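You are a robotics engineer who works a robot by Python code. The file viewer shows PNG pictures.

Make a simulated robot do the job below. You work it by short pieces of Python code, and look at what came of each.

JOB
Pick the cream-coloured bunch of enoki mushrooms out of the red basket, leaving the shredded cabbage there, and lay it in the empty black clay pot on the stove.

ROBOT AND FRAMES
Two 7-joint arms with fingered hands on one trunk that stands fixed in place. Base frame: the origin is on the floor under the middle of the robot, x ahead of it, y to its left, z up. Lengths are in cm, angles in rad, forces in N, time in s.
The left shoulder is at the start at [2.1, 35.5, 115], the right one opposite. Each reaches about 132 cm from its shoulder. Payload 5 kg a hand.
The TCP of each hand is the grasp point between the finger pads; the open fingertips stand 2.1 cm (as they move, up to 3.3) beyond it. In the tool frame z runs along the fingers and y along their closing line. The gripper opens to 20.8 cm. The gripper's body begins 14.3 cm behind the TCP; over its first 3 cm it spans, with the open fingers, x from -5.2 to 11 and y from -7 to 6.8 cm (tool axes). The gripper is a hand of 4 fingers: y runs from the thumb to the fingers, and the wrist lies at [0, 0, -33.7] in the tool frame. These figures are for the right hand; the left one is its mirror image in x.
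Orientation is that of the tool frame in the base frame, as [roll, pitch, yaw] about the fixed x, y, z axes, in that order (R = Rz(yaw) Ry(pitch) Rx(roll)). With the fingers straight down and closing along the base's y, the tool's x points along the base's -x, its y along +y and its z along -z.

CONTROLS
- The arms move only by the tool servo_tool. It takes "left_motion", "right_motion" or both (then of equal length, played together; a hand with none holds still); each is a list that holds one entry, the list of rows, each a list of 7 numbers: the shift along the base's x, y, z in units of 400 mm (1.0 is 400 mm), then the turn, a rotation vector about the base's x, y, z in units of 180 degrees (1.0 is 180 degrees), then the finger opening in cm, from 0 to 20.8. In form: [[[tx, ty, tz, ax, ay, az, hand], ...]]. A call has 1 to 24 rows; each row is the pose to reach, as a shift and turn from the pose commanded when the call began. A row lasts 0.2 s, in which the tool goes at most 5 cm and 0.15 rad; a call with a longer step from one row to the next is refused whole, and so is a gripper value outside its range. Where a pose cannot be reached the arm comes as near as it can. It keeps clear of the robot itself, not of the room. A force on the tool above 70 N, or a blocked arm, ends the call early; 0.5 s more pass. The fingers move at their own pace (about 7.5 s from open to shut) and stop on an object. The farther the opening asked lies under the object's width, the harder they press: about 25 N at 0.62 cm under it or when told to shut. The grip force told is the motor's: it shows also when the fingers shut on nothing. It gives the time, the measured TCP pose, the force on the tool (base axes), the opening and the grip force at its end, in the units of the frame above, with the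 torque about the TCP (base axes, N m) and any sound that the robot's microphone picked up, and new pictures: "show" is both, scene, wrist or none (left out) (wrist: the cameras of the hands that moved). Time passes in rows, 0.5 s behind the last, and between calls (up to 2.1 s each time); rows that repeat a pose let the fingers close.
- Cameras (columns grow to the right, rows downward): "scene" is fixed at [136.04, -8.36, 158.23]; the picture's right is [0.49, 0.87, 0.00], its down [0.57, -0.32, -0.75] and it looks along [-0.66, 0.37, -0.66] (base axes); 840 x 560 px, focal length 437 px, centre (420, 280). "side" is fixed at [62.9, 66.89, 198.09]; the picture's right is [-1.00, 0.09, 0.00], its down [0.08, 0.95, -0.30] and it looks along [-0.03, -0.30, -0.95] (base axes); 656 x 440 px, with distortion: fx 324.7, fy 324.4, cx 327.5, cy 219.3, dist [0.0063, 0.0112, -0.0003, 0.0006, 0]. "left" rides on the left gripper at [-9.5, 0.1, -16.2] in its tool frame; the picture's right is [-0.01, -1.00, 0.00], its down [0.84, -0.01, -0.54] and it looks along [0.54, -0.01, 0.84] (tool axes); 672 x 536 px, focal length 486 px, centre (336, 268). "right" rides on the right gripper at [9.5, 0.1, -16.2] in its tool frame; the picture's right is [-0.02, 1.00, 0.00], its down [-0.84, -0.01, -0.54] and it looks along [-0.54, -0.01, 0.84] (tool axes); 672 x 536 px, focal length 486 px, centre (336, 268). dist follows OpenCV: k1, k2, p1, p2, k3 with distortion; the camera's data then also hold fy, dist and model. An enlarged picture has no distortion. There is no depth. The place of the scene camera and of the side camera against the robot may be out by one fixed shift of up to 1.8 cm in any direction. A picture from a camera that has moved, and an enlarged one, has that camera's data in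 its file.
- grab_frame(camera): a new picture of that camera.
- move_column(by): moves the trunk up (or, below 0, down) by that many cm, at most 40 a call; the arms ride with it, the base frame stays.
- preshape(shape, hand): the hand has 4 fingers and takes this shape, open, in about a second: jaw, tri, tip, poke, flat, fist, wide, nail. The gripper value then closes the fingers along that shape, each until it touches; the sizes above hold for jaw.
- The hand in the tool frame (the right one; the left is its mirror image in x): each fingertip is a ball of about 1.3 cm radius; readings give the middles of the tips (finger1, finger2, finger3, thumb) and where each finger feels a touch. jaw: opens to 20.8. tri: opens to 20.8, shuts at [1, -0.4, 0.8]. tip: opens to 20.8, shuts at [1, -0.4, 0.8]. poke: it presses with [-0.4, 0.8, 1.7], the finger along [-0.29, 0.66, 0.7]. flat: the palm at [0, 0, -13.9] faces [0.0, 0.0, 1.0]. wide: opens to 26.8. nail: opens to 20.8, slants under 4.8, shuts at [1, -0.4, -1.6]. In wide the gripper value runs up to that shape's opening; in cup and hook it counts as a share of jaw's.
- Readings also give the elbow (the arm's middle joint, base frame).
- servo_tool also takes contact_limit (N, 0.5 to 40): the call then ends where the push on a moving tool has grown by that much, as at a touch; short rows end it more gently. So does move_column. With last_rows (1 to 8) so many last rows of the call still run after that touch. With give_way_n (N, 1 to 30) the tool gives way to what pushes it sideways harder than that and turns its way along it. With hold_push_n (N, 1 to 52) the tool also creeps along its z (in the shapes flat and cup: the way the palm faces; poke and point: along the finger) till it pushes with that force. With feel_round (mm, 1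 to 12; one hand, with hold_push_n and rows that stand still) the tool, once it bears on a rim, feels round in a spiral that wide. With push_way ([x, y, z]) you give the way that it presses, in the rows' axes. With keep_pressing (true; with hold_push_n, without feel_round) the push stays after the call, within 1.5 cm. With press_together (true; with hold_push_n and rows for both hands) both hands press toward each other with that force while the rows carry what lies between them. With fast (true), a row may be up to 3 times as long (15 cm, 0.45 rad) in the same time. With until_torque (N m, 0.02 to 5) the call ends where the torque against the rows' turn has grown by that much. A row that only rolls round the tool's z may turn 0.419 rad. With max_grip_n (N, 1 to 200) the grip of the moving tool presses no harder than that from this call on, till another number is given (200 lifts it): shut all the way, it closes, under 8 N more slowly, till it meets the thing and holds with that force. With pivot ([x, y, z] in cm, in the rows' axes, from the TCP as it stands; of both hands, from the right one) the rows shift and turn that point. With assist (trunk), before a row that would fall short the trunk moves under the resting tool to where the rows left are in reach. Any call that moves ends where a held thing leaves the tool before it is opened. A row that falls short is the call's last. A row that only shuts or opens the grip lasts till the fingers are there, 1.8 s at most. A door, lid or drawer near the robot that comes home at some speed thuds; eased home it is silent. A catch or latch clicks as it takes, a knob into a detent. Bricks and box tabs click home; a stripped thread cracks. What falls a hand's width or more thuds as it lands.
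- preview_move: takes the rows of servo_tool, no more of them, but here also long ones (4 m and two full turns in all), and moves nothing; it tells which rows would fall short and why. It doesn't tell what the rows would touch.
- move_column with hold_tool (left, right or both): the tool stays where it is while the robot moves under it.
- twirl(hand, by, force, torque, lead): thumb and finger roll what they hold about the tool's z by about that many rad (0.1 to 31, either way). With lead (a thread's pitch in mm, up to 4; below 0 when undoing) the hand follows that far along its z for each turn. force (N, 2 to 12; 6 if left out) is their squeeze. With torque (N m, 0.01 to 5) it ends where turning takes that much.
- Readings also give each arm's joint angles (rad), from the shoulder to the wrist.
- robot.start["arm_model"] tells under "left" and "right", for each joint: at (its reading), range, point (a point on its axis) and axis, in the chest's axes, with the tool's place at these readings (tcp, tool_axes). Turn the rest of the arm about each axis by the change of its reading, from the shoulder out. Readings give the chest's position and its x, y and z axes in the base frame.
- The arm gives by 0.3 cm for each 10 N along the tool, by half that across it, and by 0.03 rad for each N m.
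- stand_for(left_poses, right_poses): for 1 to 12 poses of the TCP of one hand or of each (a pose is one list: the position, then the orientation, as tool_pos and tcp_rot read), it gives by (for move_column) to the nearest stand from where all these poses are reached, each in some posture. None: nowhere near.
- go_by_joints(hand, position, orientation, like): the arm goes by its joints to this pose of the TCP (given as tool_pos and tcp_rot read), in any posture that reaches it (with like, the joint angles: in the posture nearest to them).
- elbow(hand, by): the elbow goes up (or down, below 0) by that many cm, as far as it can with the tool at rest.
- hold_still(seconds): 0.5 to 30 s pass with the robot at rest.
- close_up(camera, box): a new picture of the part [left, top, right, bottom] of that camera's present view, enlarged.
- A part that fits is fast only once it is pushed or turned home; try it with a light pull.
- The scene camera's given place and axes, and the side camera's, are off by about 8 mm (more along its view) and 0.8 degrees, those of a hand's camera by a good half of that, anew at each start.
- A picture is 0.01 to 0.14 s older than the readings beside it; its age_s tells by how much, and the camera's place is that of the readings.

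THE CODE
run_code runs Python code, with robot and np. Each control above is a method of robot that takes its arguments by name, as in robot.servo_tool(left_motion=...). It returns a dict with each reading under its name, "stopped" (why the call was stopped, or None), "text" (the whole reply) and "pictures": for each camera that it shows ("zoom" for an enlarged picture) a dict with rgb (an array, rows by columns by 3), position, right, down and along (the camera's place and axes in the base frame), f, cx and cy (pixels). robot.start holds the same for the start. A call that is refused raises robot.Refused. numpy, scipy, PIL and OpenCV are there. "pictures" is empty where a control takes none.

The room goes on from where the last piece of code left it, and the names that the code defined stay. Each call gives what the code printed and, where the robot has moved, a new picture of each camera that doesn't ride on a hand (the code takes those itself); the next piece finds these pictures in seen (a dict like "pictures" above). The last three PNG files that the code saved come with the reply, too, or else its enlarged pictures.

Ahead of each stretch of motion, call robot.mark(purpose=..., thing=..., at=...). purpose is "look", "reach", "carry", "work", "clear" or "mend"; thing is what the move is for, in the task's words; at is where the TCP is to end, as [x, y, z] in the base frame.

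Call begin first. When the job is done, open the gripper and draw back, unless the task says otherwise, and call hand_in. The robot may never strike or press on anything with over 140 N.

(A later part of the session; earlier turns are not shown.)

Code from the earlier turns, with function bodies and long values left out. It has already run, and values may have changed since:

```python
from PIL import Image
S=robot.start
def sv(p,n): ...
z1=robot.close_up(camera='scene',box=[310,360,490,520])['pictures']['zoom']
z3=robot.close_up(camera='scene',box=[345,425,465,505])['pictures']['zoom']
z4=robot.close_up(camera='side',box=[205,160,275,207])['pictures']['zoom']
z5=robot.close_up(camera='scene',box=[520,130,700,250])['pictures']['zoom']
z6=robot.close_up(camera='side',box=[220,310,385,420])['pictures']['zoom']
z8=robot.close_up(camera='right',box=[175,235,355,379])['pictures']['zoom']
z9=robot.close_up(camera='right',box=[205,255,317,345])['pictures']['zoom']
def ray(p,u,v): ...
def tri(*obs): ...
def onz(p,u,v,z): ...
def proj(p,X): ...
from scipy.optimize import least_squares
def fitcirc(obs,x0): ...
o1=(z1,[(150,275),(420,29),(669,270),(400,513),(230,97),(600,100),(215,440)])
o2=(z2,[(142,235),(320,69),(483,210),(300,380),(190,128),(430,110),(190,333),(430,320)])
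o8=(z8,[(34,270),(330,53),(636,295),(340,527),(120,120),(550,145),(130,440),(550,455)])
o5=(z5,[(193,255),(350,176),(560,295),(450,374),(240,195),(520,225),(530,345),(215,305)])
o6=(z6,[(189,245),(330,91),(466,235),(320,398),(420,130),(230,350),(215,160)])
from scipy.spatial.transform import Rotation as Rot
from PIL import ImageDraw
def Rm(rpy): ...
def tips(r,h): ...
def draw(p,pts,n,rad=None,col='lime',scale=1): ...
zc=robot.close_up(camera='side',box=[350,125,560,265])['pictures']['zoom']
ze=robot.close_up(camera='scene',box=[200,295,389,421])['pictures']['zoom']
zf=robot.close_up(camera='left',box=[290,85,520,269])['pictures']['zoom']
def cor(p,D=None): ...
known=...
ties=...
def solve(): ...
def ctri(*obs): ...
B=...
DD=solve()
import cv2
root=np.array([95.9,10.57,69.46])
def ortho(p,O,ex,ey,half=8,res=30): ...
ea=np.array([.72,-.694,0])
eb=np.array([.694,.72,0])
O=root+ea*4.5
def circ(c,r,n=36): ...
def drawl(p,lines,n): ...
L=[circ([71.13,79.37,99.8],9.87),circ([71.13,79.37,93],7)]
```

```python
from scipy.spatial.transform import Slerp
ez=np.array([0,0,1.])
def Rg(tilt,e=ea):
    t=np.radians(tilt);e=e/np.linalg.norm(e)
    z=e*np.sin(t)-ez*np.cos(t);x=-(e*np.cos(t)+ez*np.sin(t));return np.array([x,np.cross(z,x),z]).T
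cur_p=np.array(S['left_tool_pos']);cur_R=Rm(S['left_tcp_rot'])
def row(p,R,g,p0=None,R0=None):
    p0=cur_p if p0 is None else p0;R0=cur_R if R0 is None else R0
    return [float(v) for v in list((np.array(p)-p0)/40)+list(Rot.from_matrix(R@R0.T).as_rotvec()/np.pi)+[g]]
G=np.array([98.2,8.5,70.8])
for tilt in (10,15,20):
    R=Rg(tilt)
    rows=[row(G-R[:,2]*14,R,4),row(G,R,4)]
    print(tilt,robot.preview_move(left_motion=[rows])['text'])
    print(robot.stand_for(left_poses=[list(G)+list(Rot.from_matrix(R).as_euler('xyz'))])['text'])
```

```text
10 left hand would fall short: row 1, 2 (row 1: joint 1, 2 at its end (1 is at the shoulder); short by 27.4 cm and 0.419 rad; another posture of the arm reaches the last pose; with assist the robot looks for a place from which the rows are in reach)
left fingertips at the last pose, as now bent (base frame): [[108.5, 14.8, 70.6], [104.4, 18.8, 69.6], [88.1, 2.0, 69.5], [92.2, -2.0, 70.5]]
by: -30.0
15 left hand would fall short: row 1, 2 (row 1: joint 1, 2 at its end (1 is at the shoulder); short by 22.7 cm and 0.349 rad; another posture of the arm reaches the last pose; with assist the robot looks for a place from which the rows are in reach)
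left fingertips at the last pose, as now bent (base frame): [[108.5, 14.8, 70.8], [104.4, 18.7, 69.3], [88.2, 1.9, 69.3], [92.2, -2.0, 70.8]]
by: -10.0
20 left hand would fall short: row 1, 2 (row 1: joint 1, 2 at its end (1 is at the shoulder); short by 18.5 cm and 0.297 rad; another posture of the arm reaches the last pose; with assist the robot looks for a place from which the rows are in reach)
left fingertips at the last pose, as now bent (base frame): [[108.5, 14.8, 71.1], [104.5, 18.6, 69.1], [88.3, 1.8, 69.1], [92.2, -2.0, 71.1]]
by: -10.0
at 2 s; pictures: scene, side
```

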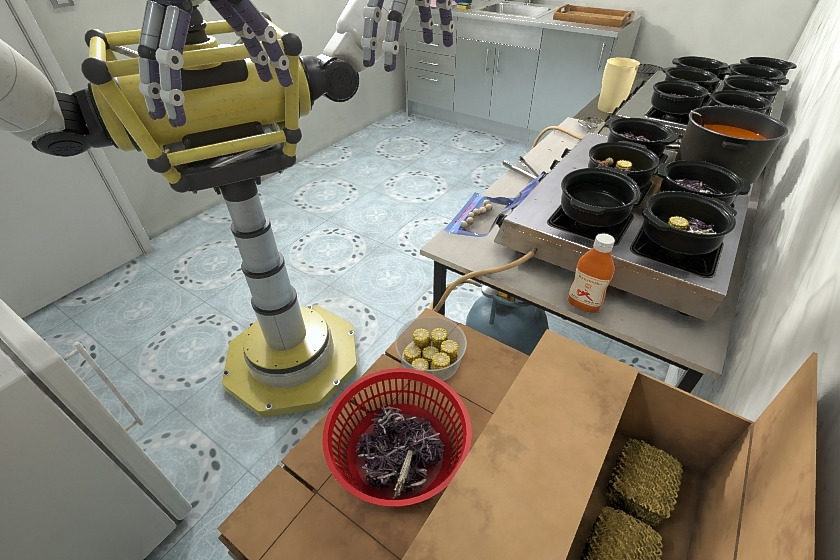

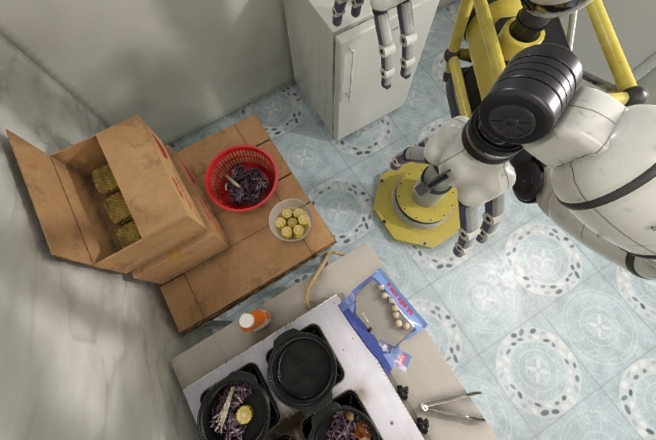

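```python
AM=S['arm_model']
def fk(q,h='left',chest=np.array([0.04,-0.03,115.]),CA=np.array(S['chest axes'])):
    m=AM[h];R=np.eye(3);t=np.zeros(3);P=[]
    for i in range(7):
        p=np.array(m['point'][i]);a=np.array(m['axis'][i]);a=a/np.linalg.norm(a)
        P.append(R@p+t)
        Ri=Rot.from_rotvec(a*(q[i]-m['at'][i])).as_matrix()
        t=R@(p-Ri@p)+t;R=R@Ri
    return chest+CA.T@(R@np.array(m['tcp'])+t),CA.T@R@np.array(m['tool_axes']).T,chest+np.array(P)@CA
lo,hi=np.array(AM['left']['range']).T
def ik(p,R,q0,dz=0,w=0.02,fix=None):
    ch=np.array([0.04,-0.03,115.+dz])
    def f(q):
        pp,RR,_=fk(q,chest=ch)
        r=list(pp-p)+list(30*Rot.from_matrix(RR@R.T).as_rotvec())+list(w*(q-q0))
        if fix: r+=[5*(q[k]-v) for k,v in fix.items()]
        return r
    s=least_squares(f,np.clip(q0,lo+.01,hi-.01),bounds=(lo,hi));return s.x,np.linalg.norm(s.fun[:6]),fk(s.x,chest=ch)[2][3]
q0=np.array(S['left_joint angles']);print(fk(q0)[0])
np.set_printoptions(suppress=True,linewidth=150)
for tilt in (15,20,25):
    R=Rg(tilt)
    for j3 in (-2.4,-2.0,-1.57,-1.0,-0.3,0.5,1.57,2.4):
        best=None
        for j5 in (-1.5,1.5,0):
          for j6 in (1.3,-1.3):
            q,e,el=ik(G,R,np.array([1.6,0,j3,.7,j5,j6,0]),fix={2:j3})
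            if e<.05 and (best is None or np.abs(q-q0).sum()<np.abs(best[0]-q0).sum()): best=(q,e,el)
        if best: print(tilt,best[0].round(2),best[2].round(1))
```

```text
[ 36.93246524  43.54883394 129.65472381]
15 [ 1.74  0.03 -2.4   0.81 -0.75  0.89 -1.84] [ 52.8  34.7 120.5]
15 [ 1.61  0.13 -2.    0.81 -1.2   1.03 -1.72] [ 53.   38.6 115.2]
15 [ 1.44  0.16 -1.57  0.81 -1.62  1.21 -1.69] [ 52.5  40.  108.5]
15 [ 1.23  0.1  -1.    0.81 -2.13  1.43 -1.77] [50.8 37.5 99.9]
15 [ 1.06 -0.12 -0.3   0.81 -2.82  1.62 -2.  ] [47.8 28.1 93.5]
20 [ 1.77  0.09 -2.4   0.94 -0.78  0.75 -1.81] [ 52.6  37.7 122.1]
20 [ 1.62  0.2  -2.    0.94 -1.24  0.91 -1.67] [ 52.7  42.3 115.7]
20 [ 1.43  0.24 -1.57  0.94 -1.64  1.11 -1.64] [ 51.9  44.  107.9]
20 [ 1.19  0.17 -1.    0.94 -2.12  1.37 -1.73] [49.8 41.  97.8]
20 [ 0.99 -0.09 -0.3   0.94 -2.78  1.6  -2.  ] [46.3 29.8 90.2]
25 [ 1.79  0.15 -2.4   1.05 -0.81  0.62 -1.79] [ 52.3  40.5 123. ]
25 [ 1.62  0.26 -2.    1.05 -1.29  0.8  -1.62] [ 52.1  45.5 115.8]
25 [ 1.42  0.31 -1.57  1.05 -1.67  1.02 -1.6 ] [ 51.1  47.3 107.2]
25 [ 1.15  0.23 -1.    1.05 -2.11  1.29 -1.7 ] [48.7 44.1 96.1]
25 [ 0.93 -0.06 -0.3   1.05 -2.73  1.55 -1.99] [44.8 31.4 87.3]
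at 2 s; pictures: none, as the robot has not moved
```

```python
R=Rg(15)
def sim(qa,qb):
    pa=fk(qa)[0];pb=fk(qb)[0];u=(pb-pa)/np.linalg.norm(pb-pa)
    for s in np.linspace(0,1,9):
        p,RR,P=fk(qa+(qb-qa)*s);d=p-pa
        print('  ',p.round(0),'z',RR[:,2].round(2),'dev',np.linalg.norm(d-u*(d@u)).round(0),'el',P[3].round(0),'wr',P[5].round(0))
for P1 in ([84,16,100],[90,12,95]):
  for j3 in (-2.1,-1.6):
    q,e,el=ik(np.array(P1,float),R,np.array([1.6,0.2,j3,1.,-1.2,1.2,-1.6]),fix={2:j3});print(P1,q.round(2),e,el.round())
    sim(q0,q)
```

```text
[84, 16, 100] [ 2.13  0.43 -2.1   1.43 -1.04  1.14 -1.52] 1.3567859409554227e-05 [ 43.  54. 139.]
   [ 37.  44. 130.] z [-0. -0. -1.] dev 0.0 el [  1.  71. 151.] wr [ 37.  44. 163.]
   [ 41.  54. 128.] z [ 0.14 -0.29 -0.95] dev 11.0 el [ -4.  79. 140.] wr [ 36.  63. 160.]
   [ 46.  59. 122.] z [ 0.22 -0.53 -0.82] dev 19.0 el [ -3.  85. 128.] wr [ 38.  77. 150.]
   [ 54.  58. 115.] z [ 0.22 -0.7  -0.68] dev 23.0 el [  4.  86. 118.] wr [ 46.  81. 138.]
   [ 63.  50. 109.] z [ 0.15 -0.78 -0.6 ] dev 20.0 el [ 14.  85. 112.] wr [ 57.  76. 129.]
   [ 70.  37. 105.] z [ 0.05 -0.79 -0.62] dev 13.0 el [ 26.  80. 112.] wr [ 68.  63. 126.]
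   [ 74.  24. 102.] z [-0.02 -0.69 -0.73] dev 5.0 el [ 36.  73. 117.] wr [ 75.  47. 126.]
   [78. 16. 99.] z [ 0.02 -0.48 -0.88] dev 4.0 el [ 43.  64. 127.] wr [ 78.  33. 129.]
   [ 84.  16. 100.] z [ 0.19 -0.18 -0.97] dev 0.0 el [ 43.  54. 139.] wr [ 78.  22. 133.]
[84, 16, 100] [ 1.82  0.51 -1.6   1.43 -1.41  1.43 -1.41] 1.4715023417957071e-05 [ 47.  57. 126.]
   [ 37.  44. 130.] z [-0. -0. -1.] dev 0.0 el [  1.  71. 151.] wr [ 37.  44. 163.]
   [ 40.  54. 128.] z [ 0.14 -0.22 -0.97] dev 11.0 el [ -3.  79. 141.] wr [ 36.  62. 161.]
   [ 45.  61. 123.] z [ 0.22 -0.41 -0.89] dev 21.0 el [ -3.  84. 130.] wr [ 38.  75. 153.]
   [ 52.  63. 116.] z [ 0.25 -0.55 -0.8 ] dev 27.0 el [  3.  86. 119.] wr [ 44.  81. 142.]
   [ 61.  58. 108.] z [ 0.21 -0.63 -0.75] dev 27.0 el [ 12.  86. 112.] wr [ 54.  79. 134.]
   [ 69.  48. 103.] z [ 0.14 -0.65 -0.75] dev 23.0 el [ 23.  82. 109.] wr [ 64.  70. 128.]
   [ 75.  36. 100.] z [ 0.07 -0.58 -0.81] dev 15.0 el [ 34.  76. 111.] wr [ 73.  55. 128.]
   [80. 24. 99.] z [ 0.08 -0.42 -0.9 ] dev 6.0 el [ 42.  67. 117.] wr [ 77.  38. 130.]
   [ 84.  16. 100.] z [ 0.19 -0.18 -0.97] dev 0.0 el [ 47.  57. 126.] wr [ 78.  22. 133.]
[90, 12, 95] [ 2.02  0.3  -2.1   1.23 -1.03  1.12 -1.58] 8.386292469717905e-06 [ 48.  48. 135.]
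   [ 37.  44. 130.] z [-0. -0. -1.] dev 0.0 el [  1.  71. 151.] wr [ 37.  44. 163.]
   [ 41.  54. 128.] z [ 0.14 -0.32 -0.94] dev 12.0 el [ -3.  80. 140.] wr [ 37.  65. 160.]
   [ 48.  60. 122.] z [ 0.23 -0.57 -0.79] dev 21.0 el [ -2.  85. 127.] wr [ 40.  80. 148.]
   [ 57.  59. 113.] z [ 0.23 -0.73 -0.64] dev 26.0 el [  6.  86. 116.] wr [ 49.  84. 135.]
   [ 66.  50. 106.] z [ 0.15 -0.82 -0.56] dev 23.0 el [ 17.  84. 110.] wr [ 61.  78. 124.]
   [ 74.  36. 100.] z [ 0.03 -0.82 -0.58] dev 15.0 el [ 29.  78. 109.] wr [ 73.  64. 120.]
   [79. 22. 96.] z [-0.04 -0.71 -0.7 ] dev 7.0 el [ 40.  70. 114.] wr [ 81.  46. 120.]
   [83. 13. 93.] z [-0.01 -0.49 -0.87] dev 5.0 el [ 46.  59. 124.] wr [ 84.  30. 122.]
   [90. 12. 95.] z [ 0.19 -0.18 -0.97] dev 0.0 el [ 48.  48. 135.] wr [ 84.  18. 128.]
[90, 12, 95] [ 1.74  0.38 -1.6   1.23 -1.46  1.39 -1.49] 1.0452729219913355e-05 [ 50.  51. 123.]
   [ 37.  44. 130.] z [-0. -0. -1.] dev 0.0 el [  1.  71. 151.] wr [ 37.  44. 163.]
   [ 42.  55. 129.] z [ 0.15 -0.25 -0.96] dev 12.0 el [ -3.  80. 140.] wr [ 37.  63. 161.]
   [ 47.  63. 123.] z [ 0.24 -0.44 -0.86] dev 23.0 el [ -1.  85. 128.] wr [ 39.  78. 152.]
   [ 55.  65. 114.] z [ 0.27 -0.59 -0.77] dev 30.0 el [  5.  86. 118.] wr [ 46.  85. 140.]
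   [ 65.  59. 105.] z [ 0.22 -0.67 -0.71] dev 31.0 el [ 14.  85. 110.] wr [ 57.  82. 129.]
   [74. 48. 99.] z [ 0.13 -0.69 -0.71] dev 26.0 el [ 26.  80. 107.] wr [ 69.  71. 123.]
   [81. 34. 95.] z [ 0.06 -0.61 -0.79] dev 17.0 el [ 37.  72. 108.] wr [ 79.  55. 122.]
   [86. 21. 94.] z [ 0.06 -0.44 -0.9 ] dev 8.0 el [ 46.  62. 114.] wr [ 84.  36. 124.]
   [90. 12. 95.] z [ 0.19 -0.18 -0.97] dev 0.0 el [ 50.  51. 123.] wr [ 84.  18. 128.]
at 2 s; pictures: none, as the robot has not moved
```

```python
P1=np.array([82.,17.,107.]);R=Rg(15)
q1,e,el=ik(P1,R,np.array([2.1,0.4,-2.2,1.4,-1.0,1.2,-1.5]),fix={2:-2.15});print(q1.round(2),e);sim(q0,q1)
robot.mark(purpose='reach',thing='bunch of enoki mushrooms',at=[98.8,7.9,70.6])
r=robot.preshape(shape='tip',hand='left');print(r['text'])
r=robot.go_by_joints(hand='left',position=P1.tolist(),orientation=Rot.from_matrix(R).as_euler('xyz').tolist(),like=q1.tolist());print(r['text'])
w1=robot.grab_frame(camera='left')['pictures']['left'];w1['cam']='left';sv(w1,'w1.png')
```

```text
[ 2.25  0.43 -2.15  1.44 -0.93  1.18 -1.56] 1.8697481379903116e-06
   [ 37.  44. 130.] z [-0. -0. -1.] dev 0.0 el [  1.  71. 151.] wr [ 37.  44. 163.]
   [ 40.  53. 128.] z [ 0.13 -0.3  -0.94] dev 10.0 el [ -4.  80. 140.] wr [ 35.  64. 160.]
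   [ 45.  59. 123.] z [ 0.22 -0.55 -0.81] dev 18.0 el [ -3.  85. 128.] wr [ 38.  77. 150.]
   [ 53.  57. 117.] z [ 0.21 -0.72 -0.66] dev 21.0 el [  4.  86. 118.] wr [ 45.  81. 139.]
   [ 61.  49. 112.] z [ 0.13 -0.81 -0.57] dev 19.0 el [ 15.  85. 113.] wr [ 57.  76. 132.]
   [ 68.  36. 109.] z [ 0.02 -0.81 -0.59] dev 11.0 el [ 26.  80. 114.] wr [ 67.  63. 129.]
   [ 72.  23. 107.] z [-0.05 -0.7  -0.71] dev 5.0 el [ 36.  73. 120.] wr [ 74.  47. 131.]
   [ 76.  16. 105.] z [ 0.   -0.49 -0.87] dev 5.0 el [ 41.  64. 131.] wr [ 76.  33. 135.]
   [ 82.  17. 107.] z [ 0.19 -0.18 -0.97] dev 0.0 el [ 40.  54. 143.] wr [ 76.  23. 140.]
time: 2.6
left_tool_pos: [36.99, 43.55, 129.63]
left_tcp_rot: [-3.141, -0.001, -2.674]
left_force: [-0.4, 0.3, -0.6]
left_torque: [-0.03, 0.0, -0.01]
left_grip_width: 20.77
left_grip_force: 0.0
left_shape: tip
left_fingertips: [[-2.96, 11.67, 0.81], [2.96, 11.7, 0.86], [2.91, -11.68, 0.86], [-2.87, -11.75, 0.8]]
left_joint angles: [0.12, 2.318, 0.586, 1.977, -0.585, 1.765, -0.4]
left_elbow: [0.69, 71.41, 151.35]
right_tool_pos: [46.76, 0.05, 129.83]
right_tcp_rot: [3.14, 0.0, -2.676]
right_force: [0.3, 0.7, -0.2]
right_torque: [0.01, 0.02, 0.0]
right_grip_width: 20.78
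right_grip_force: 0.1
right_shape: jaw
right_fingertips: [[2.92, 11.62, 0.89], [-2.84, 11.6, 0.85], [-2.9, -11.52, 0.84], [2.93, -11.67, 0.74]]
right_joint angles: [2.436, 0.248, -1.618, 1.56, -0.73, 1.735, 2.47]
right_elbow: [34.55, -44.62, 153.48]
trunk travel left (down, up): [-52.8, 9.3]
chest position: [0.04, -0.03, 115.0]
chest axes: [[1.0, 0.0, -0.0027], [0.0, 1.0, 0.0], [0.0027, 0.0, 1.0]]
time: 12.7
left_tool_pos: [82.07, 17.0, 107.05]
left_tcp_rot: [-3.137, 0.258, 2.376]
left_force: [0.4, 0.4, 0.1]
left_torque: [0.03, 0.07, -0.02]
left_grip_width: 20.78
left_grip_force: 0.1
left_shape: tip
left_fingertips: [[-2.96, 11.67, 0.81], [2.96, 11.7, 0.86], [2.91, -11.68, 0.86], [-2.87, -11.75, 0.8]]
left_joint angles: [2.218, 0.45, -2.091, 1.435, -0.979, 1.215, -1.532]
left_elbow: [41.15, 54.63, 141.91]
right_tool_pos: [46.77, 0.05, 129.82]
right_tcp_rot: [3.14, 0.0, -2.676]
right_force: [0.4, 0.2, 0.3]
right_torque: [0.0, -0.03, -0.01]
right_grip_width: 20.78
right_grip_force: 0.0
right_shape: jaw
right_fingertips: [[2.92, 11.62, 0.89], [-2.84, 11.6, 0.85], [-2.9, -11.52, 0.84], [2.93, -11.67, 0.74]]
right_joint angles: [2.436, 0.248, -1.616, 1.559, -0.731, 1.737, 2.47]
right_elbow: [34.92, -44.24, 153.28]
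trunk travel left (down, up): [-52.8, 9.3]
chest position: [0.05, -0.03, 114.95]
chest axes: [[1.0, 0.0, -0.0028], [0.0, 1.0, 0.0], [0.0028, 0.0, 1.0]]
at 13 s; pictures: scene, side, w1.png
```

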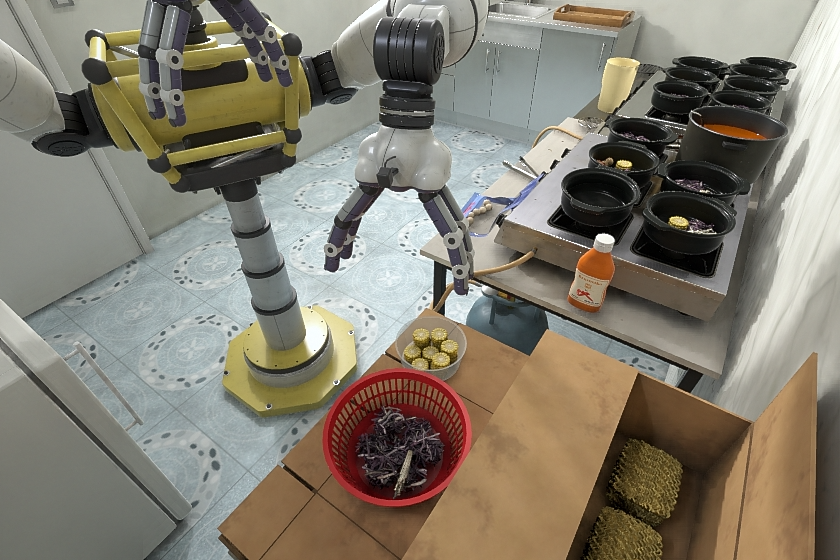

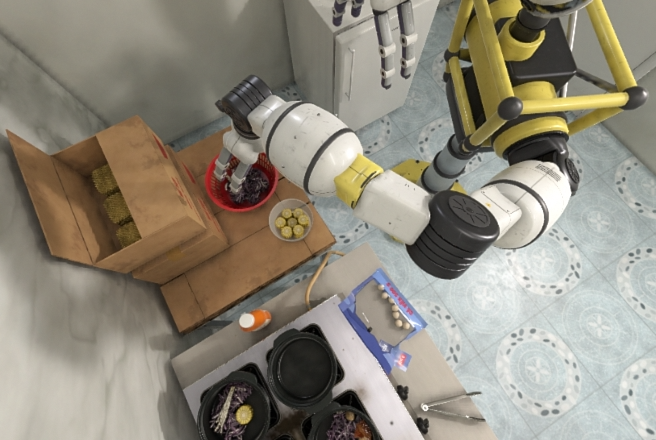

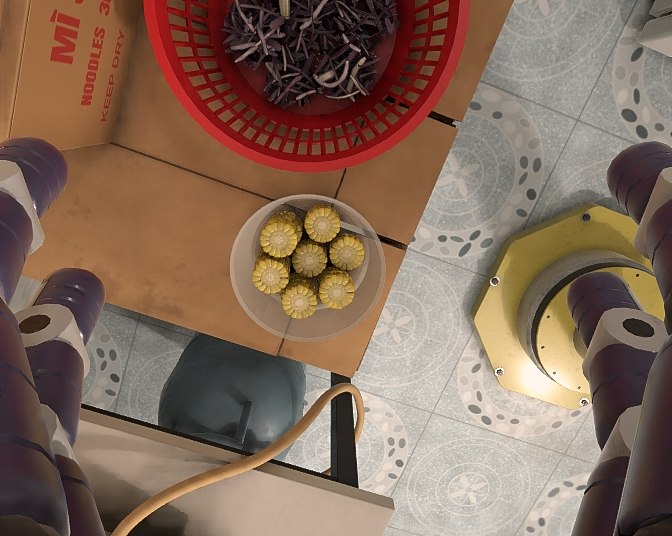

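```python
cur_p=P1.copy();cur_R=R.copy()
def go(wps,Rn=None,g=None,n=None,ease=True,**kw):
    global cur_p,cur_R,last
    Rn=cur_R if Rn is None else Rn
    W=np.array([cur_p]+[np.array(w,float) for w in wps]);L=np.r_[0,np.cumsum(np.linalg.norm(np.diff(W,axis=0),axis=1))]
    rv=Rot.from_matrix(Rn@cur_R.T).as_rotvec();rows=[]
    for i in range(1,n+1):
        s=i/n
        if ease: s=0.4*s+0.6*(3*s*s-2*s**3)
        p=np.array([np.interp(s*L[-1],L,W[:,k]) for k in range(3)]) if L[-1]>0 else W[-1]
        rows.append(row(p,Rot.from_rotvec(rv*s).as_matrix()@cur_R,g))
    if kw.pop('preview',False): print(robot.preview_move(left_motion=[rows])['text']);return
    last=robot.servo_tool(left_motion=[rows],**kw)
    if last['stopped']: cur_p=np.array(last['left_tool_pos']);cur_R=Rm(last['left_tcp_rot'])
    else: cur_p=W[-1].copy();cur_R=Rn.copy()
    print('\n'.join(l for l in last['text'].split('\n') if not l.startswith('right_')));return last
P2=[94.2,11.6,88.]
go([P2],g=4.,n=24,preview=True)
r=go([P2],g=4.,n=24)
w2=robot.grab_frame(camera='left');print(w2['text']);w2=w2['pictures']['left'];w2['cam']='left';sv(w2,'w2.png')
```

```text
every row is in reach
left fingertips at the last pose, as now bent (base frame): [[104.5, 17.9, 88.0], [100.5, 21.8, 86.5], [84.2, 5.0, 86.5], [88.2, 1.1, 88.0]]
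time: 17.8
left_tool_pos: [94.23, 11.56, 87.85]
left_tcp_rot: [-3.141, 0.259, 2.376]
left_force: [-0.6, -0.5, -0.6]
left_torque: [-0.06, -0.01, 0.0]
left_grip_width: 3.86
left_grip_force: 0.1
left_shape: tip
left_fingertips: [[-2.89, 3.37, 0.87], [2.94, 3.31, 0.94], [2.85, -3.2, 0.92], [-2.95, -3.33, 0.96]]
left_joint angles: [1.904, 0.237, -2.122, 1.079, -1.031, 1.079, -1.656]
left_elbow: [50.02, 44.47, 129.6]
left joints allow a turn about the tool's z of: [1.396, -4.887]
trunk travel left (down, up): [-52.8, 9.3]
chest position: [0.05, -0.03, 114.99]
chest axes: [[1.0, 0.0, -0.0027], [0.0, 1.0, 0.0], [0.0027, 0.0, 1.0]]
taken
at 18 s; pictures: scene, side, w2.png
```

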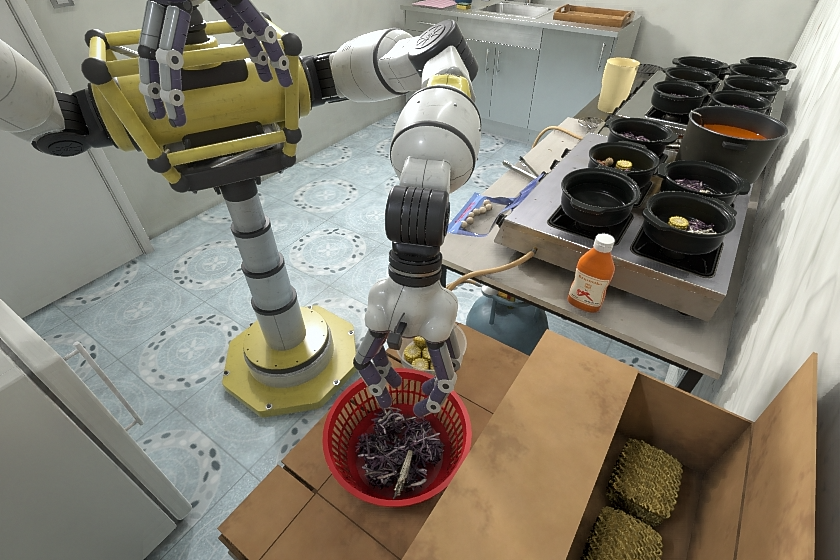

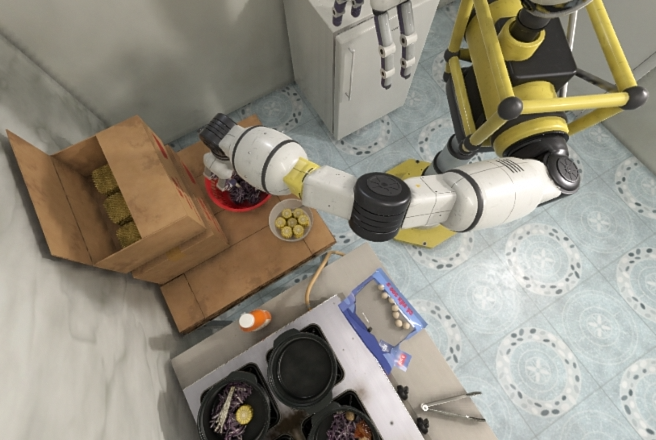

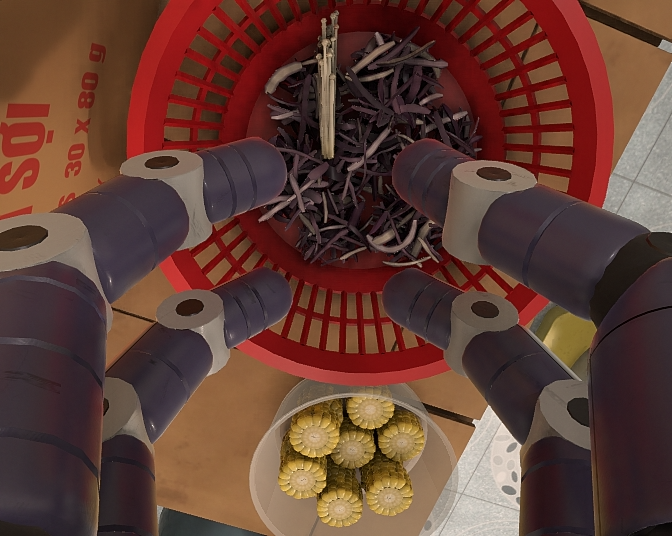

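```python
w3=robot.close_up(camera='left',box=[210,0,460,200])['pictures']['zoom'];w3['cam']='left'
def svg(p,n,g=.7,scale=1):
    im=Image.fromarray((255*(np.asarray(p['rgb'])/255.)**g).astype('uint8'))
    im.resize((int(im.width*scale),int(im.height*scale)),Image.LANCZOS).save(n)
svg(w3,'w3.png',scale=2)
zg=robot.close_up(camera='scene',box=[300,280,510,420])['pictures']['zoom'];zg['cam']='scene';sv(zg,'zg.png')
zh=robot.close_up(camera='right',box=[160,240,400,432])['pictures']['zoom'];zh['cam']='right';sv(zh,'zh.png')
print(proj(cor(w3),root)*2,proj(cor(w3),[102.86,3.62,68.79])*2,proj(cor(w3),[99.79,6.56,70.75])*2)
T2=tips(r,'left');print([proj(cor(w2),X).round() for X in T2]);print([proj(cor(zg),X).round() for X in T2]);print([proj(cor(zh),X).round() for X in T2])
```

```text
[658.26759696 827.8374033 ] [677.16365106  38.86128867] [675.89290124 383.94516251]
[array([253., 166.]), array([265., 292.]), array([414., 292.]), array([432., 165.])]
[array([486., 522.]), array([515., 438.]), array([384., 409.]), array([342., 491.])]
[array([288., 408.]), array([375., 366.]), array([331., 291.]), array([239., 331.])]
at 18 s; pictures: w3.png, zg.png, zh.png
```

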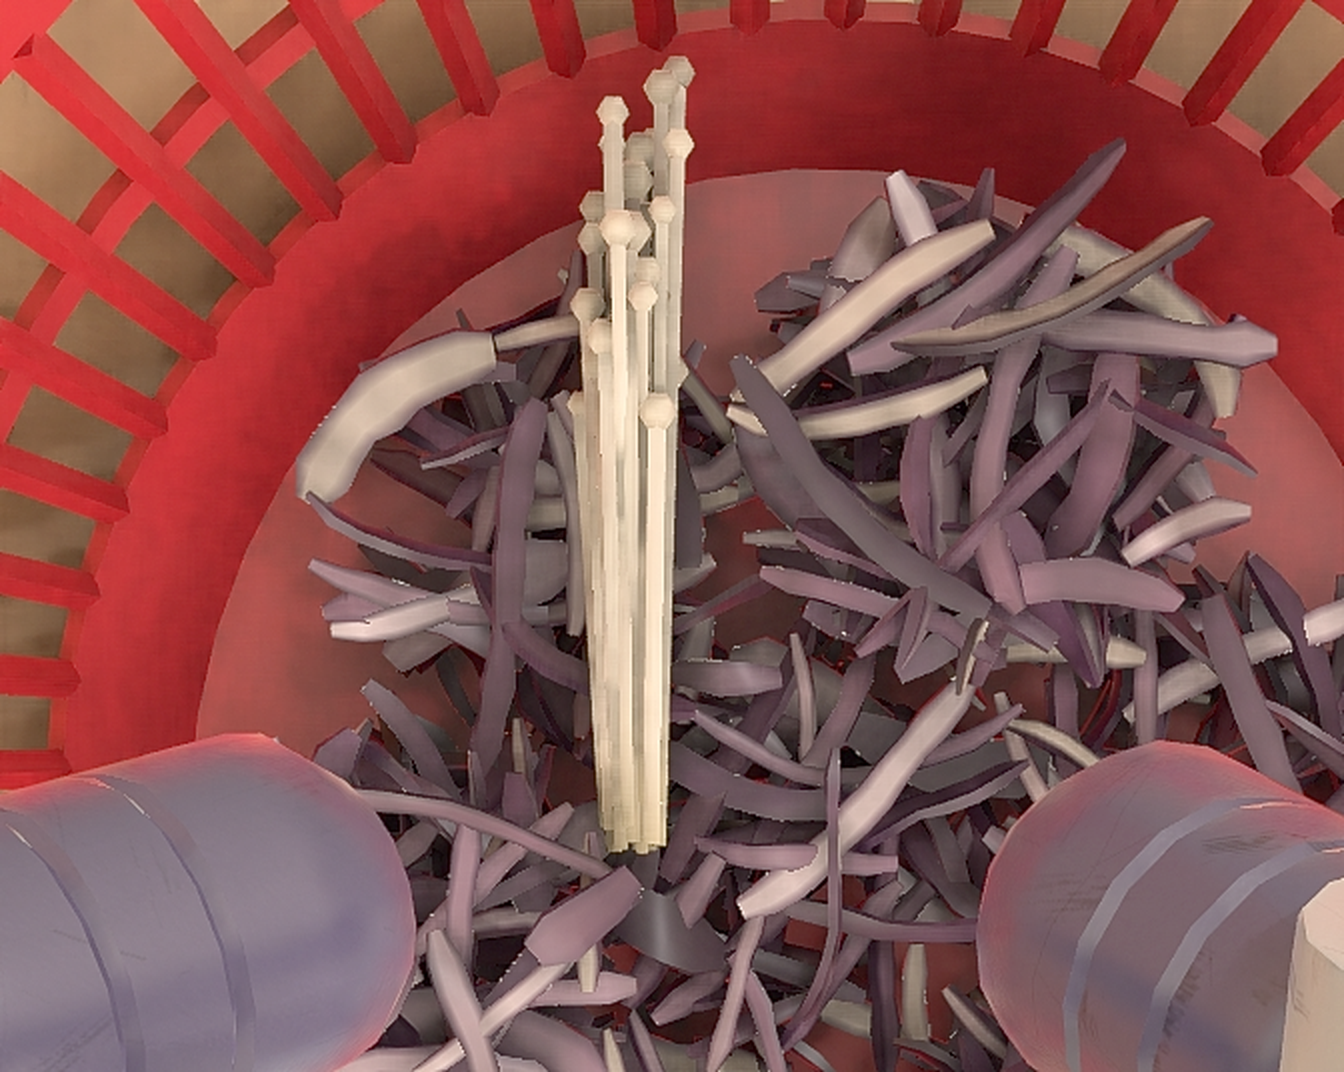

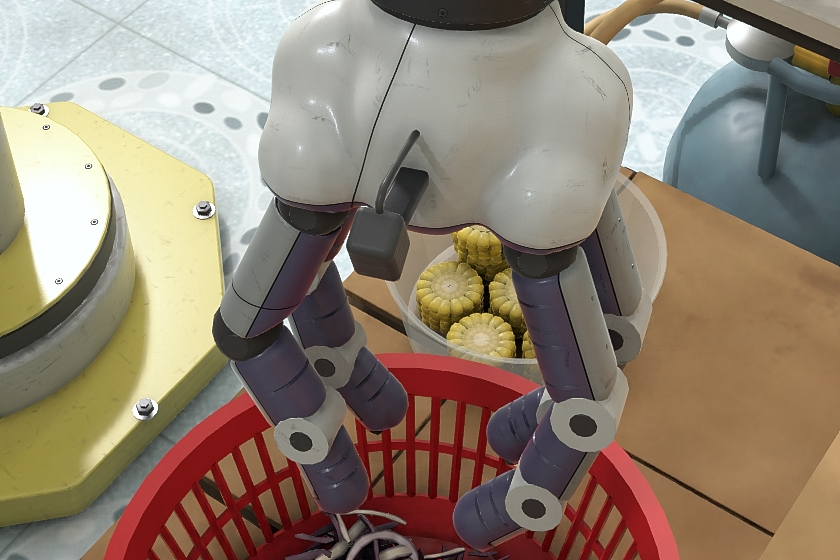

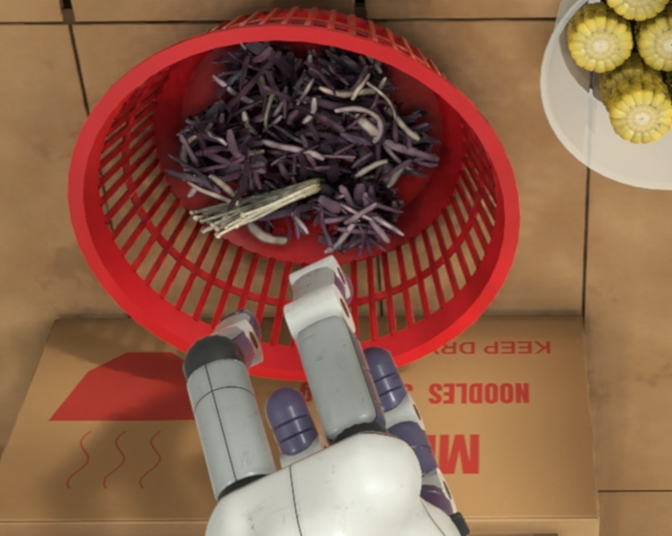

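```python
known+=[(w2,T2[0],253,170),(w2,T2[1],264,295),(w2,T2[2],410,296),(w2,T2[3],427,172),(zg,T2[0],484,519),(zg,T2[3],338,484),(zg,T2[1],514,434),(zg,T2[2],381,404)]
ties[0].append((w3,318,423));ties[1].append((w3,340,35));ties[2].append((w3,328,205))
DD=solve();print(DD.round(3))
def ab(X): d=np.array(X)-O;return np.array([d@ea,d@eb,X[2]]).round(2)
for t in ties[:3]: X,e=ctri(*t);print(X,e,ab(X))
pT=np.array(r['left_tool_pos']);RT=Rm(r['left_tcp_rot'])
for nm,t in {'f1 dip':[(w2,162,162),(zg,534,508)],'f1 pip':[(w2,22,238),(zg,584,425)],'th dip':[(w2,494,174),(zg,301,441)],'f3 dip':[(w2,485,309),(zg,325,367)]}.items():
    X,e=ctri(*t);print(nm,(RT.T@(X-pT)).round(2),e)
pts={'big cap':[(w3,310,114),(z3,386,404),(z9,198,409)],
'white wide near end':[(w3,247,177),(z3,464,420),(z9,262,389)],
'white wide far end':[(w3,157,248),(z3,565,388),(z9,345,424)],
'parallel shred head end':[(w3,268,201),(z3,452,388)],
'lilac end':[(w3,167,316),(z3,573,317),(z9,386,408)],
'dark long tip':[(w3,370,179),(z3,355,343),(z9,220,360)],
'white mid root end':[(w3,374,452),(z3,417,153),(z9,419,246)],
'white mid other end':[(w3,482,346),(z3,294,211),(z9,294,213)],
'purple flat':[(w3,318,441),(z3,462,143),(z9,412,338)],
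'grey short end':[(w3,389,339),(z3,372,254)],
'cream 2 end':[(w3,492,190),(z3,248,310)],
'cream 1 end':[(w3,495,116),(z3,228,369),(z9,181,287)],
'pink end':[(w3,381,287),(z3,355,291)]}
for nm,t in pts.items(): X,e=ctri(*t);print(nm,ab(X),e)
print('inner rim',fitcirc([(cor(z1),[(182,290),(420,64),(638,265),(400,490)]),(cor(z8),[(77,270),(598,290),(330,478)]),(cor(w2),[(163,130),(573,160),(360,353)])],[93,9,75,13]))
print('lower band top',fitcirc([(cor(w3),[(40,312),(105,182),(207,80),(330,25),(470,20),(590,62)]),(cor(z8),[(330,371),(420,367),(235,348),(150,200)]),(cor(z1),[(430,152),(330,180),(530,190),(597,300),(235,300)])],[93,9,69,10]))
print('floor',fitcirc([(cor(w3),[(100,355),(150,245),(230,150),(410,85),(520,102),(650,195)]),(cor(z3),[(75,230),(687,200),(380,512),(620,390),(130,385)])],[93,9,67,9]))
print('rim top inner',fitcirc([(cor(z1),[(167,275),(420,41),(653,270),(400,489)]),(cor(z8),[(55,270),(615,295),(335,513),(330,76)]),(cor(w2),[(144,130),(596,150),(360,372)])],[93,9,76,13]))
```

```text
cost 21.969707111509283 1.7560169684266214
[[ 0.204  1.43   0.774 -0.008 -0.014 -0.002]
 [ 0.178  0.549  1.222 -0.002 -0.007 -0.006]
 [ 0.01  -0.235 -0.583 -0.006  0.003 -0.002]
 [ 0.098 -0.039 -0.512 -0.008 -0.002  0.003]]
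[96.01 10.67 69.25] [0.1, 0.18, 0.01, 0.11] [-4.49  0.15 69.25]
[102.91   3.65  68.56] [0.16, 0.36, 0.12, 0.15] [ 5.35 -0.12 68.56]
[99.91  6.65 70.49] [0.02, 0.05, 0.06] [ 1.11 -0.04 70.49]
f1 dip [-4.19  5.78 -1.62] [0.03, 0.03]
f1 pip [-4.21  7.53 -6.68] [0.05, 0.05]
th dip [-4.22 -4.73 -2.4 ] [0.05, 0.05]
f3 dip [ 1.37 -5.56 -1.95] [0.05, 0.05]
big cap [ 3.15  0.45 71.17] [0.04, 0.03, 0.02]
white wide near end [ 1.96  2.22 68.58] [0.11, 0.06, 0.11]
white wide far end [ 0.14  4.77 68.25] [0.11, 0.07, 0.06]
parallel shred head end [ 1.24  1.67 68.64] [0.04, 0.04]
lilac end [-1.68  4.47 68.58] [0.07, 0.06, 0.1]
dark long tip [ 1.66 -1.   70.92] [0.05, 0.05, 0.02]
white mid root end [-5.41 -1.36 68.38] [0.01, 0.03, 0.04]
white mid other end [-2.39 -4.3  68.96] [0.05, 0.07, 0.13]
purple flat [-4.77  0.27 71.06] [0.08, 0.07, 0.06]
grey short end [-2.3  -1.78 67.88] [0.04, 0.04]
cream 2 end [ 1.46 -4.19 70.69] [0.03, 0.03]
cream 1 end [ 2.72 -4.05 70.06] [0.54, 0.37, 0.86]
pink end [-0.85 -1.65 68.56] [0.2, 0.2]
inner rim (array([93.94,  9.01, 74.72, 13.08]), array([ 0.04,  0.19,  0.04,  0.02, -0.01, -0.2 , -0.14,  0.15, -0.07, -0.02]))
lower band top (array([94.06,  9.03, 68.8 , 10.65]), array([ 0.1 , -0.1 , -0.12, -0.12, -0.17, -0.21, -0.16, -0.22,  0.58,  0.01,  0.03, -0.2 , -0.11,  0.31,  0.38]))
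floor (array([93.84,  9.14, 66.14,  9.42]), array([ 0.06, -0.19, -0.05,  0.05,  0.09,  0.08, -0.03,  0.04,  0.08,  0.03, -0.15]))
rim top inner (array([94.02,  9.09, 76.43, 13.73]), array([ 0.08,  0.11,  0.07, -0.02,  0.03, -0.  , -0.02, -0.03, -0.04, -0.08, -0.09]))
at 18 s; pictures: none, as the robot has not moved
```

```python
res=20;half=9
s=np.arange(-half*res,half*res)/res
def orth(p,z):
    q=cor(p);X=np.array([O[0],O[1],z])+s[None,:,None]*ea+(-s)[:,None,None]*eb
    r_=X-q['position'];a=r_@q['along']
    u=q['cx']+q['f']*(r_@q['right'])/a;v=q['cy']+q['f']*(r_@q['down'])/a
    im=cv2.GaussianBlur(np.sqrt(np.asarray(p['rgb']).astype('f4')),(0,0),.8)
    return cv2.remap(im,u.astype('f4'),v.astype('f4'),cv2.INTER_LINEAR)
def ncc(A,Bb,sg=5):
    g=lambda x:cv2.GaussianBlur(x,(0,0),sg)
    ma,mb=g(A),g(Bb);return (g(A*Bb)-ma*mb).sum(2)/np.sqrt(np.maximum((g(A*A)-ma*ma).sum(2)*(g(Bb*Bb)-mb*mb).sum(2),0)+.05)
zs=np.arange(66,72.5,.1);C=[]
for z in zs:
    I=[orth(p,z) for p in (w3,z3,z4,z9)]
    c=np.sort(np.array([ncc(I[0],I[1]),ncc(I[0],I[2]),ncc(I[0],I[3]),ncc(I[1],I[2]),ncc(I[2],I[3])]),0)
    C.append(c[-3:].mean(0))
C=np.array(C);H=zs[C.argmax(0)];conf=C.max(0)
col=cv2.applyColorMap(((H-66)/6.5*255).astype('uint8'),cv2.COLORMAP_TURBO)[:,:,::-1].copy();col[conf<.55]=0
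im=np.concatenate([col,(orth(w3,69.5)**2*1.3).clip(0,255).astype('uint8')],1);im=cv2.resize(im,None,fx=2,fy=2)
for off in (0,720):
  for k in range(-8,9):
    cv2.putText(im,str(k),(off+(k+9)*40-5,12),0,.4,(255,255,255));cv2.putText(im,str(k),(off,(9-k)*40+4),0,.4,(255,255,255))
    for j in range(-8,9): cv2.circle(im,(off+(k+9)*40,(j+9)*40),1,(255,255,255),-1)
Image.fromarray(im).save('H.png')
print('   ',np.arange(-7,7))
for b in range(6,-9,-1):
    o=[]
    for a in range(-7,7):
        sl=(slice((9-b)*res-10,(9-b)*res+10),slice((a+9)*res-10,(a+9)*res+10));h=H[sl][conf[sl]>.6]
        o.append(np.percentile(h,85) if len(h)>20 else 0)
    print('%3d'%b,np.round(o,1))
```

```text
[-7 -6 -5 -4 -3 -2 -1  0  1  2  3  4  5  6]
  6 [ 0.   0.   0.   0.  69.2 70.6 70.7 70.1 68.3 66.4 66.1 67.5  0.   0. ]
  5 [ 0.  68.8  0.   0.   0.  68.5 68.4 68.5 68.7 68.6 67.1  0.   0.   0. ]
  4 [ 0.   0.  70.5  0.   0.  68.4 68.4 68.5 68.7 68.8 68.5 67.2  0.   0. ]
  3 [71.1 72.3 70.7 70.5  0.  68.4 68.3  0.  68.5 68.6 68.6 67.2  0.   0. ]
  2 [71.  70.9 70.8 70.6 68.7 68.8  0.   0.  68.3 68.6  0.  68.6 67.3  0. ]
  1 [70.  70.9 71.  69.9 70.  69.6 70.5 70.6 71.  70.4 71.2 70.2 70.2  0. ]
  0 [70.1 70.2 69.2 69.5 69.8 70.2 70.5 70.6 70.7 70.4 70.7 70.2  0.   0. ]
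 -1 [68.9 68.6 68.5 68.6 68.2 72.  69.3 70.7 70.7 70.2 70.4 70.2 69.   0. ]
 -2 [69.  68.4 68.5 68.5 68.2 67.6 70.1  0.  70.5 70.6 70.6 66.1 66.8  0. ]
 -3 [68.1  0.  68.6 68.7 68.8  0.  70.2 70.7 70.6 70.7 70.7 70.7 67.1 67.1]
 -4 [68.2  0.   0.  68.7 68.8 69.  70.5 70.8 70.7 70.7 70.6 70.6  0.  67.9]
 -5 [ 0.   0.  68.4 68.6  0.   0.  70.6 70.5  0.  70.6  0.   0.   0.   0. ]
 -6 [ 0.   0.   0.   0.  68.4  0.  70.6 70.7 70.5 70.6 70.2  0.   0.   0. ]
 -7 [ 0.   0.   0.   0.  67.9 68.4 70.5 70.5 70.6 70.6 70.5  0.  68.   0. ]
 -8 [ 0.   0.   0.   0.  68.4 68.2  0.   0.   0.  70.6 70.6  0.  68.   0. ]
at 18 s; pictures: H.png
```

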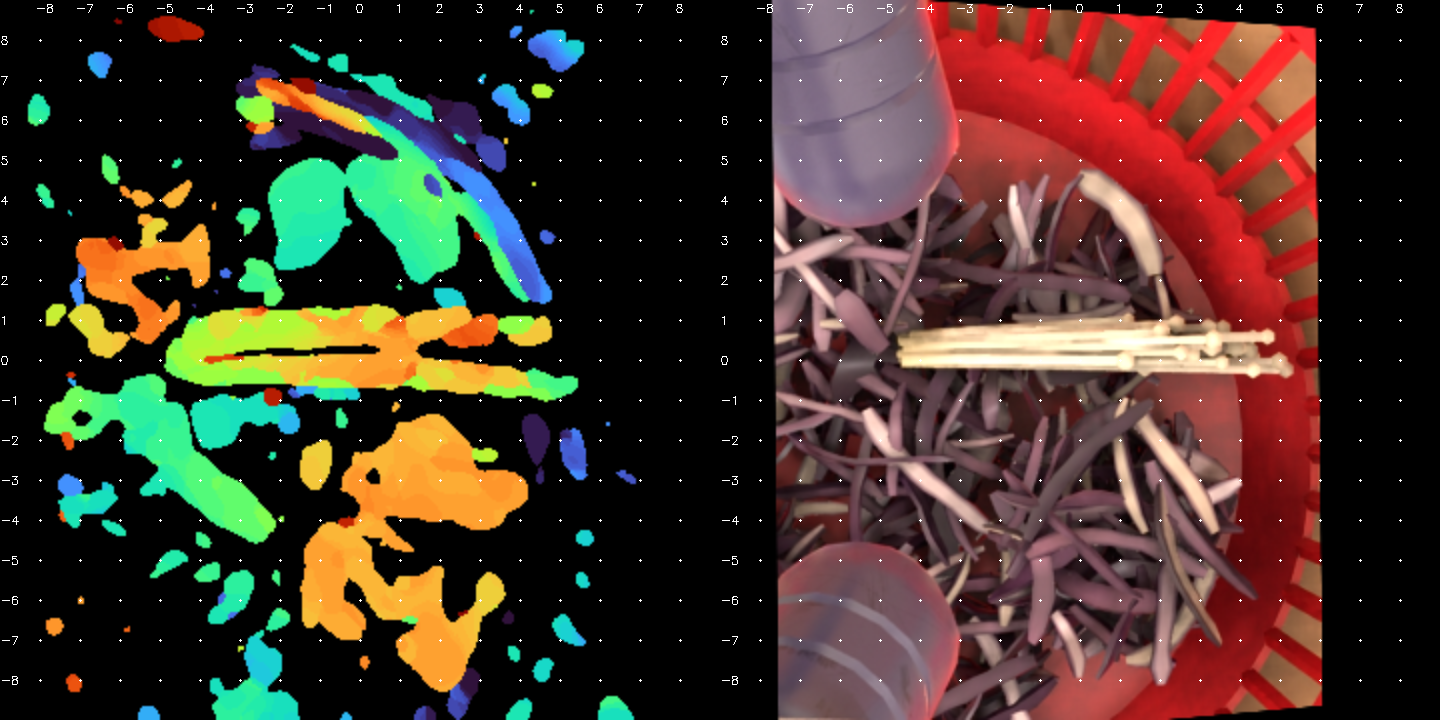

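```python
def W(a,b,z): return np.array([O[0],O[1],0])+a*ea+b*eb+z*ez
def Rgr(tilt,roll,yaw=0): return Rot.from_rotvec(ez*np.radians(yaw)).as_matrix()@Rot.from_rotvec(ea/np.linalg.norm(ea)*np.radians(roll)).as_matrix()@Rg(tilt)
rng=np.random.default_rng(0);SP=rng.normal(size=(150,3));SP/=np.linalg.norm(SP,axis=1)[:,None]
def fpts(op):
    d=(op-4)/2;out=[]
    for sx,sy in((-1,1),(1,1),(1,-1),(-1,-1)):
        tp=np.array([2.9*sx,sy*(3.33+d),.9]);dp=np.array([2.9*sx,sy*(5.75+d*.85),-1.65]);pp=np.array([2.9*sx,sy*(7.5+d*.45),-6.7]);bs=np.array([2.9*sx,sy*5.2,-14.5])
        P=[tp+(dp-tp)*t+1.3*SP for t in np.linspace(0,1,5)]
        th=np.linspace(0,2*np.pi,20)
        for c,rr,hw in[(dp,1.4,1.3),(pp,1.55,1.35)]+[(dp+(pp-dp)*t,1.3,1.0) for t in np.linspace(0,1,8)]+[(pp+(bs-pp)*t,1.45,1.2) for t in np.linspace(0,1,8)]+[(tp+(dp-tp)*t,1.2,.9) for t in np.linspace(0.2,1,4)]:
            for xx in(-hw,0,hw): P.append(c+np.c_[np.full(20,xx),rr*np.cos(th),rr*np.sin(th)])
        out.append(np.concatenate(P))
    return out
def cyl(X,c,r_,top):
    dr=np.hypot(X[:,0]-c[0],X[:,1]-c[1])-r_;dz=X[:,2]-top
    return np.where((dr>0)&(dz>0),np.hypot(dr,dz),np.maximum(dr,dz)).min()
def clear(p,R,op):
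    F=[p+f@R.T for f in fpts(op)];X=np.concatenate(F)
    rr=np.hypot(X[:,0]-94,X[:,1]-9.05);wall=(9.42+(X[:,2]-66.14)*.42-rr)*.92
    wall=np.where(X[:,2]>76.6,np.hypot(np.maximum(13.75-rr,0),X[:,2]-76.6),wall)
    return np.round([wall.min(),cyl(F[1],W(-6.5,3,0),2.7,70.8),cyl(F[2],W(1,-4.7,0),2.7,70.7),cyl(F[3],W(1,-4.7,0),2.7,70.7)],2)
def pose(a,b,z,tilt,roll):
    R=Rgr(tilt,roll);return W(a,b,z)-R@np.array([2.9,0,.9]),R
for tilt in(15,18,22,26):
  for roll in(0,4,8):
    for a in(-2.4,-2.0):
        p,R_=pose(a,.25,69.9,tilt,roll);print(tilt,roll,a,'wall,tuftA,tuftB(root f),tuftB(head f)',clear(p,R_,2.7),'head pair',ab(p+R_@np.array([-2.9,0,.9])))
```

```text
15 0 -2.4 wall,tuftA,tuftB(root f),tuftB(head f) [-0.12 -0.02 -0.09 -0.27] head pair [ 3.2   0.25 71.4 ]
15 0 -2.0 wall,tuftA,tuftB(root f),tuftB(head f) [-0.38  0.38 -0.47 -0.18] head pair [ 3.6   0.25 71.4 ]
15 4 -2.4 wall,tuftA,tuftB(root f),tuftB(head f) [ 0.21 -0.03 -0.09 -0.42] head pair [ 3.2   0.15 71.4 ]
15 4 -2.0 wall,tuftA,tuftB(root f),tuftB(head f) [-0.05  0.37 -0.47 -0.36] head pair [ 3.6   0.15 71.4 ]
15 8 -2.4 wall,tuftA,tuftB(root f),tuftB(head f) [ 0.55  0.1  -0.12 -0.62] head pair [ 3.2   0.04 71.39]
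15 8 -2.0 wall,tuftA,tuftB(root f),tuftB(head f) [ 0.28  0.39 -0.48 -0.46] head pair [ 3.6   0.04 71.39]
18 0 -2.4 wall,tuftA,tuftB(root f),tuftB(head f) [ 0.13 -0.05 -0.09 -0.16] head pair [ 3.12  0.25 71.69]
18 0 -2.0 wall,tuftA,tuftB(root f),tuftB(head f) [-0.13  0.35 -0.46 -0.01] head pair [ 3.52  0.25 71.69]
18 4 -2.4 wall,tuftA,tuftB(root f),tuftB(head f) [ 0.48 -0.05 -0.08 -0.3 ] head pair [ 3.12  0.12 71.69]
18 4 -2.0 wall,tuftA,tuftB(root f),tuftB(head f) [ 0.22  0.34 -0.46 -0.17] head pair [ 3.52  0.12 71.69]
18 8 -2.4 wall,tuftA,tuftB(root f),tuftB(head f) [ 0.83  0.03 -0.07 -0.48] head pair [ 3.12  0.   71.67]
18 8 -2.0 wall,tuftA,tuftB(root f),tuftB(head f) [ 0.56  0.34 -0.46 -0.37] head pair [ 3.52  0.   71.67]
22 0 -2.4 wall,tuftA,tuftB(root f),tuftB(head f) [ 0.47 -0.1  -0.09  0.14] head pair [ 2.98  0.25 72.07]
22 0 -2.0 wall,tuftA,tuftB(root f),tuftB(head f) [ 0.22  0.28 -0.46  0.2 ] head pair [ 3.38  0.25 72.07]
22 4 -2.4 wall,tuftA,tuftB(root f),tuftB(head f) [ 0.85 -0.09 -0.09 -0.08] head pair [ 2.98  0.1  72.07]
22 4 -2.0 wall,tuftA,tuftB(root f),tuftB(head f) [ 0.59  0.3  -0.46  0.01] head pair [ 3.38  0.1  72.07]
22 8 -2.4 wall,tuftA,tuftB(root f),tuftB(head f) [ 1.21 -0.04 -0.08 -0.25] head pair [ 2.98 -0.05 72.05]
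22 8 -2.0 wall,tuftA,tuftB(root f),tuftB(head f) [ 0.91  0.3  -0.44 -0.14] head pair [ 3.38 -0.05 72.05]
26 0 -2.4 wall,tuftA,tuftB(root f),tuftB(head f) [ 0.82 -0.14 -0.09  0.5 ] head pair [ 2.81  0.25 72.44]
26 0 -2.0 wall,tuftA,tuftB(root f),tuftB(head f) [ 0.57  0.19 -0.46  0.53] head pair [ 3.21  0.25 72.44]
26 4 -2.4 wall,tuftA,tuftB(root f),tuftB(head f) [ 1.22 -0.14 -0.09  0.28] head pair [ 2.81  0.07 72.44]
26 4 -2.0 wall,tuftA,tuftB(root f),tuftB(head f) [ 0.96  0.26 -0.46  0.3 ] head pair [ 3.21  0.07 72.44]
26 8 -2.4 wall,tuftA,tuftB(root f),tuftB(head f) [ 1.53 -0.12 -0.08  0.06] head pair [ 2.81 -0.1  72.42]
26 8 -2.0 wall,tuftA,tuftB(root f),tuftB(head f) [ 1.23  0.25 -0.45  0.09] head pair [ 3.21 -0.1  72.42]
at 18 s; pictures: none, as the robot has not moved
```

```python
PG,RG=pose(-2.35,.25,69.85,19,3);print(PG,clear(PG,RG,2.7),clear(PG+[0,0,3.2],RG,2.7))
robot.mark(purpose='reach',thing='bunch of enoki mushrooms',at=PG.round(1).tolist())
r=go([PG+[0,0,8]-ea*1.0-eb*.3,PG+[0,0,3.2]],RG,g=2.7,n=10)
T3=tips(r,'left');print([ab(X) for X in T3])
w4=robot.close_up(camera='left',box=[150,50,525,350])['pictures']['zoom'];w4['cam']='left'
draw(cor(w4),[W(-4.49,.15,69.25),W(3.15,.45,71.17),W(1.11,-.04,70.49),W(5.35,-.12,68.56)]+list(T3),'w4.png',scale=1.6)
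```

```text
[99.31954343  7.49068769 71.64265422] [ 0.43 -0.02 -0.13 -0.24] [1.61 1.54 1.34 2.84]
time: 20.8
left_tool_pos: [99.31, 7.41, 74.83]
left_tcp_rot: [3.082, 0.331, 2.357]
left_force: [0.0, 0.3, 0.3]
left_torque: [-0.03, -0.01, -0.01]
left_grip_width: 2.72
left_grip_force: 0.0
left_shape: tip
left_fingertips: [[-3.0, 2.63, 0.8], [2.83, 2.57, 0.75], [2.86, -2.59, 0.8], [-2.94, -2.59, 0.82]]
left_joint angles: [1.724, 0.126, -2.157, 0.92, -1.108, 0.897, -1.672]
left_elbow: [52.96, 39.02, 120.32]
left joints allow a turn about the tool's z of: [1.396, -4.887]
trunk travel left (down, up): [-52.8, 9.3]
chest position: [0.02, -0.03, 114.97]
chest axes: [[1.0, 0.0, -0.0025], [0.0, 1.0, 0.0], [0.0025, 0.0, 1.0]]
[array([ 3.24,  2.71, 75.2 ]), array([-2.29,  2.74, 73.35]), array([-2.29, -2.4 , 73.  ]), array([ 3.2 , -2.5 , 74.87])]
at 21 s; pictures: scene, side, w4.png
```

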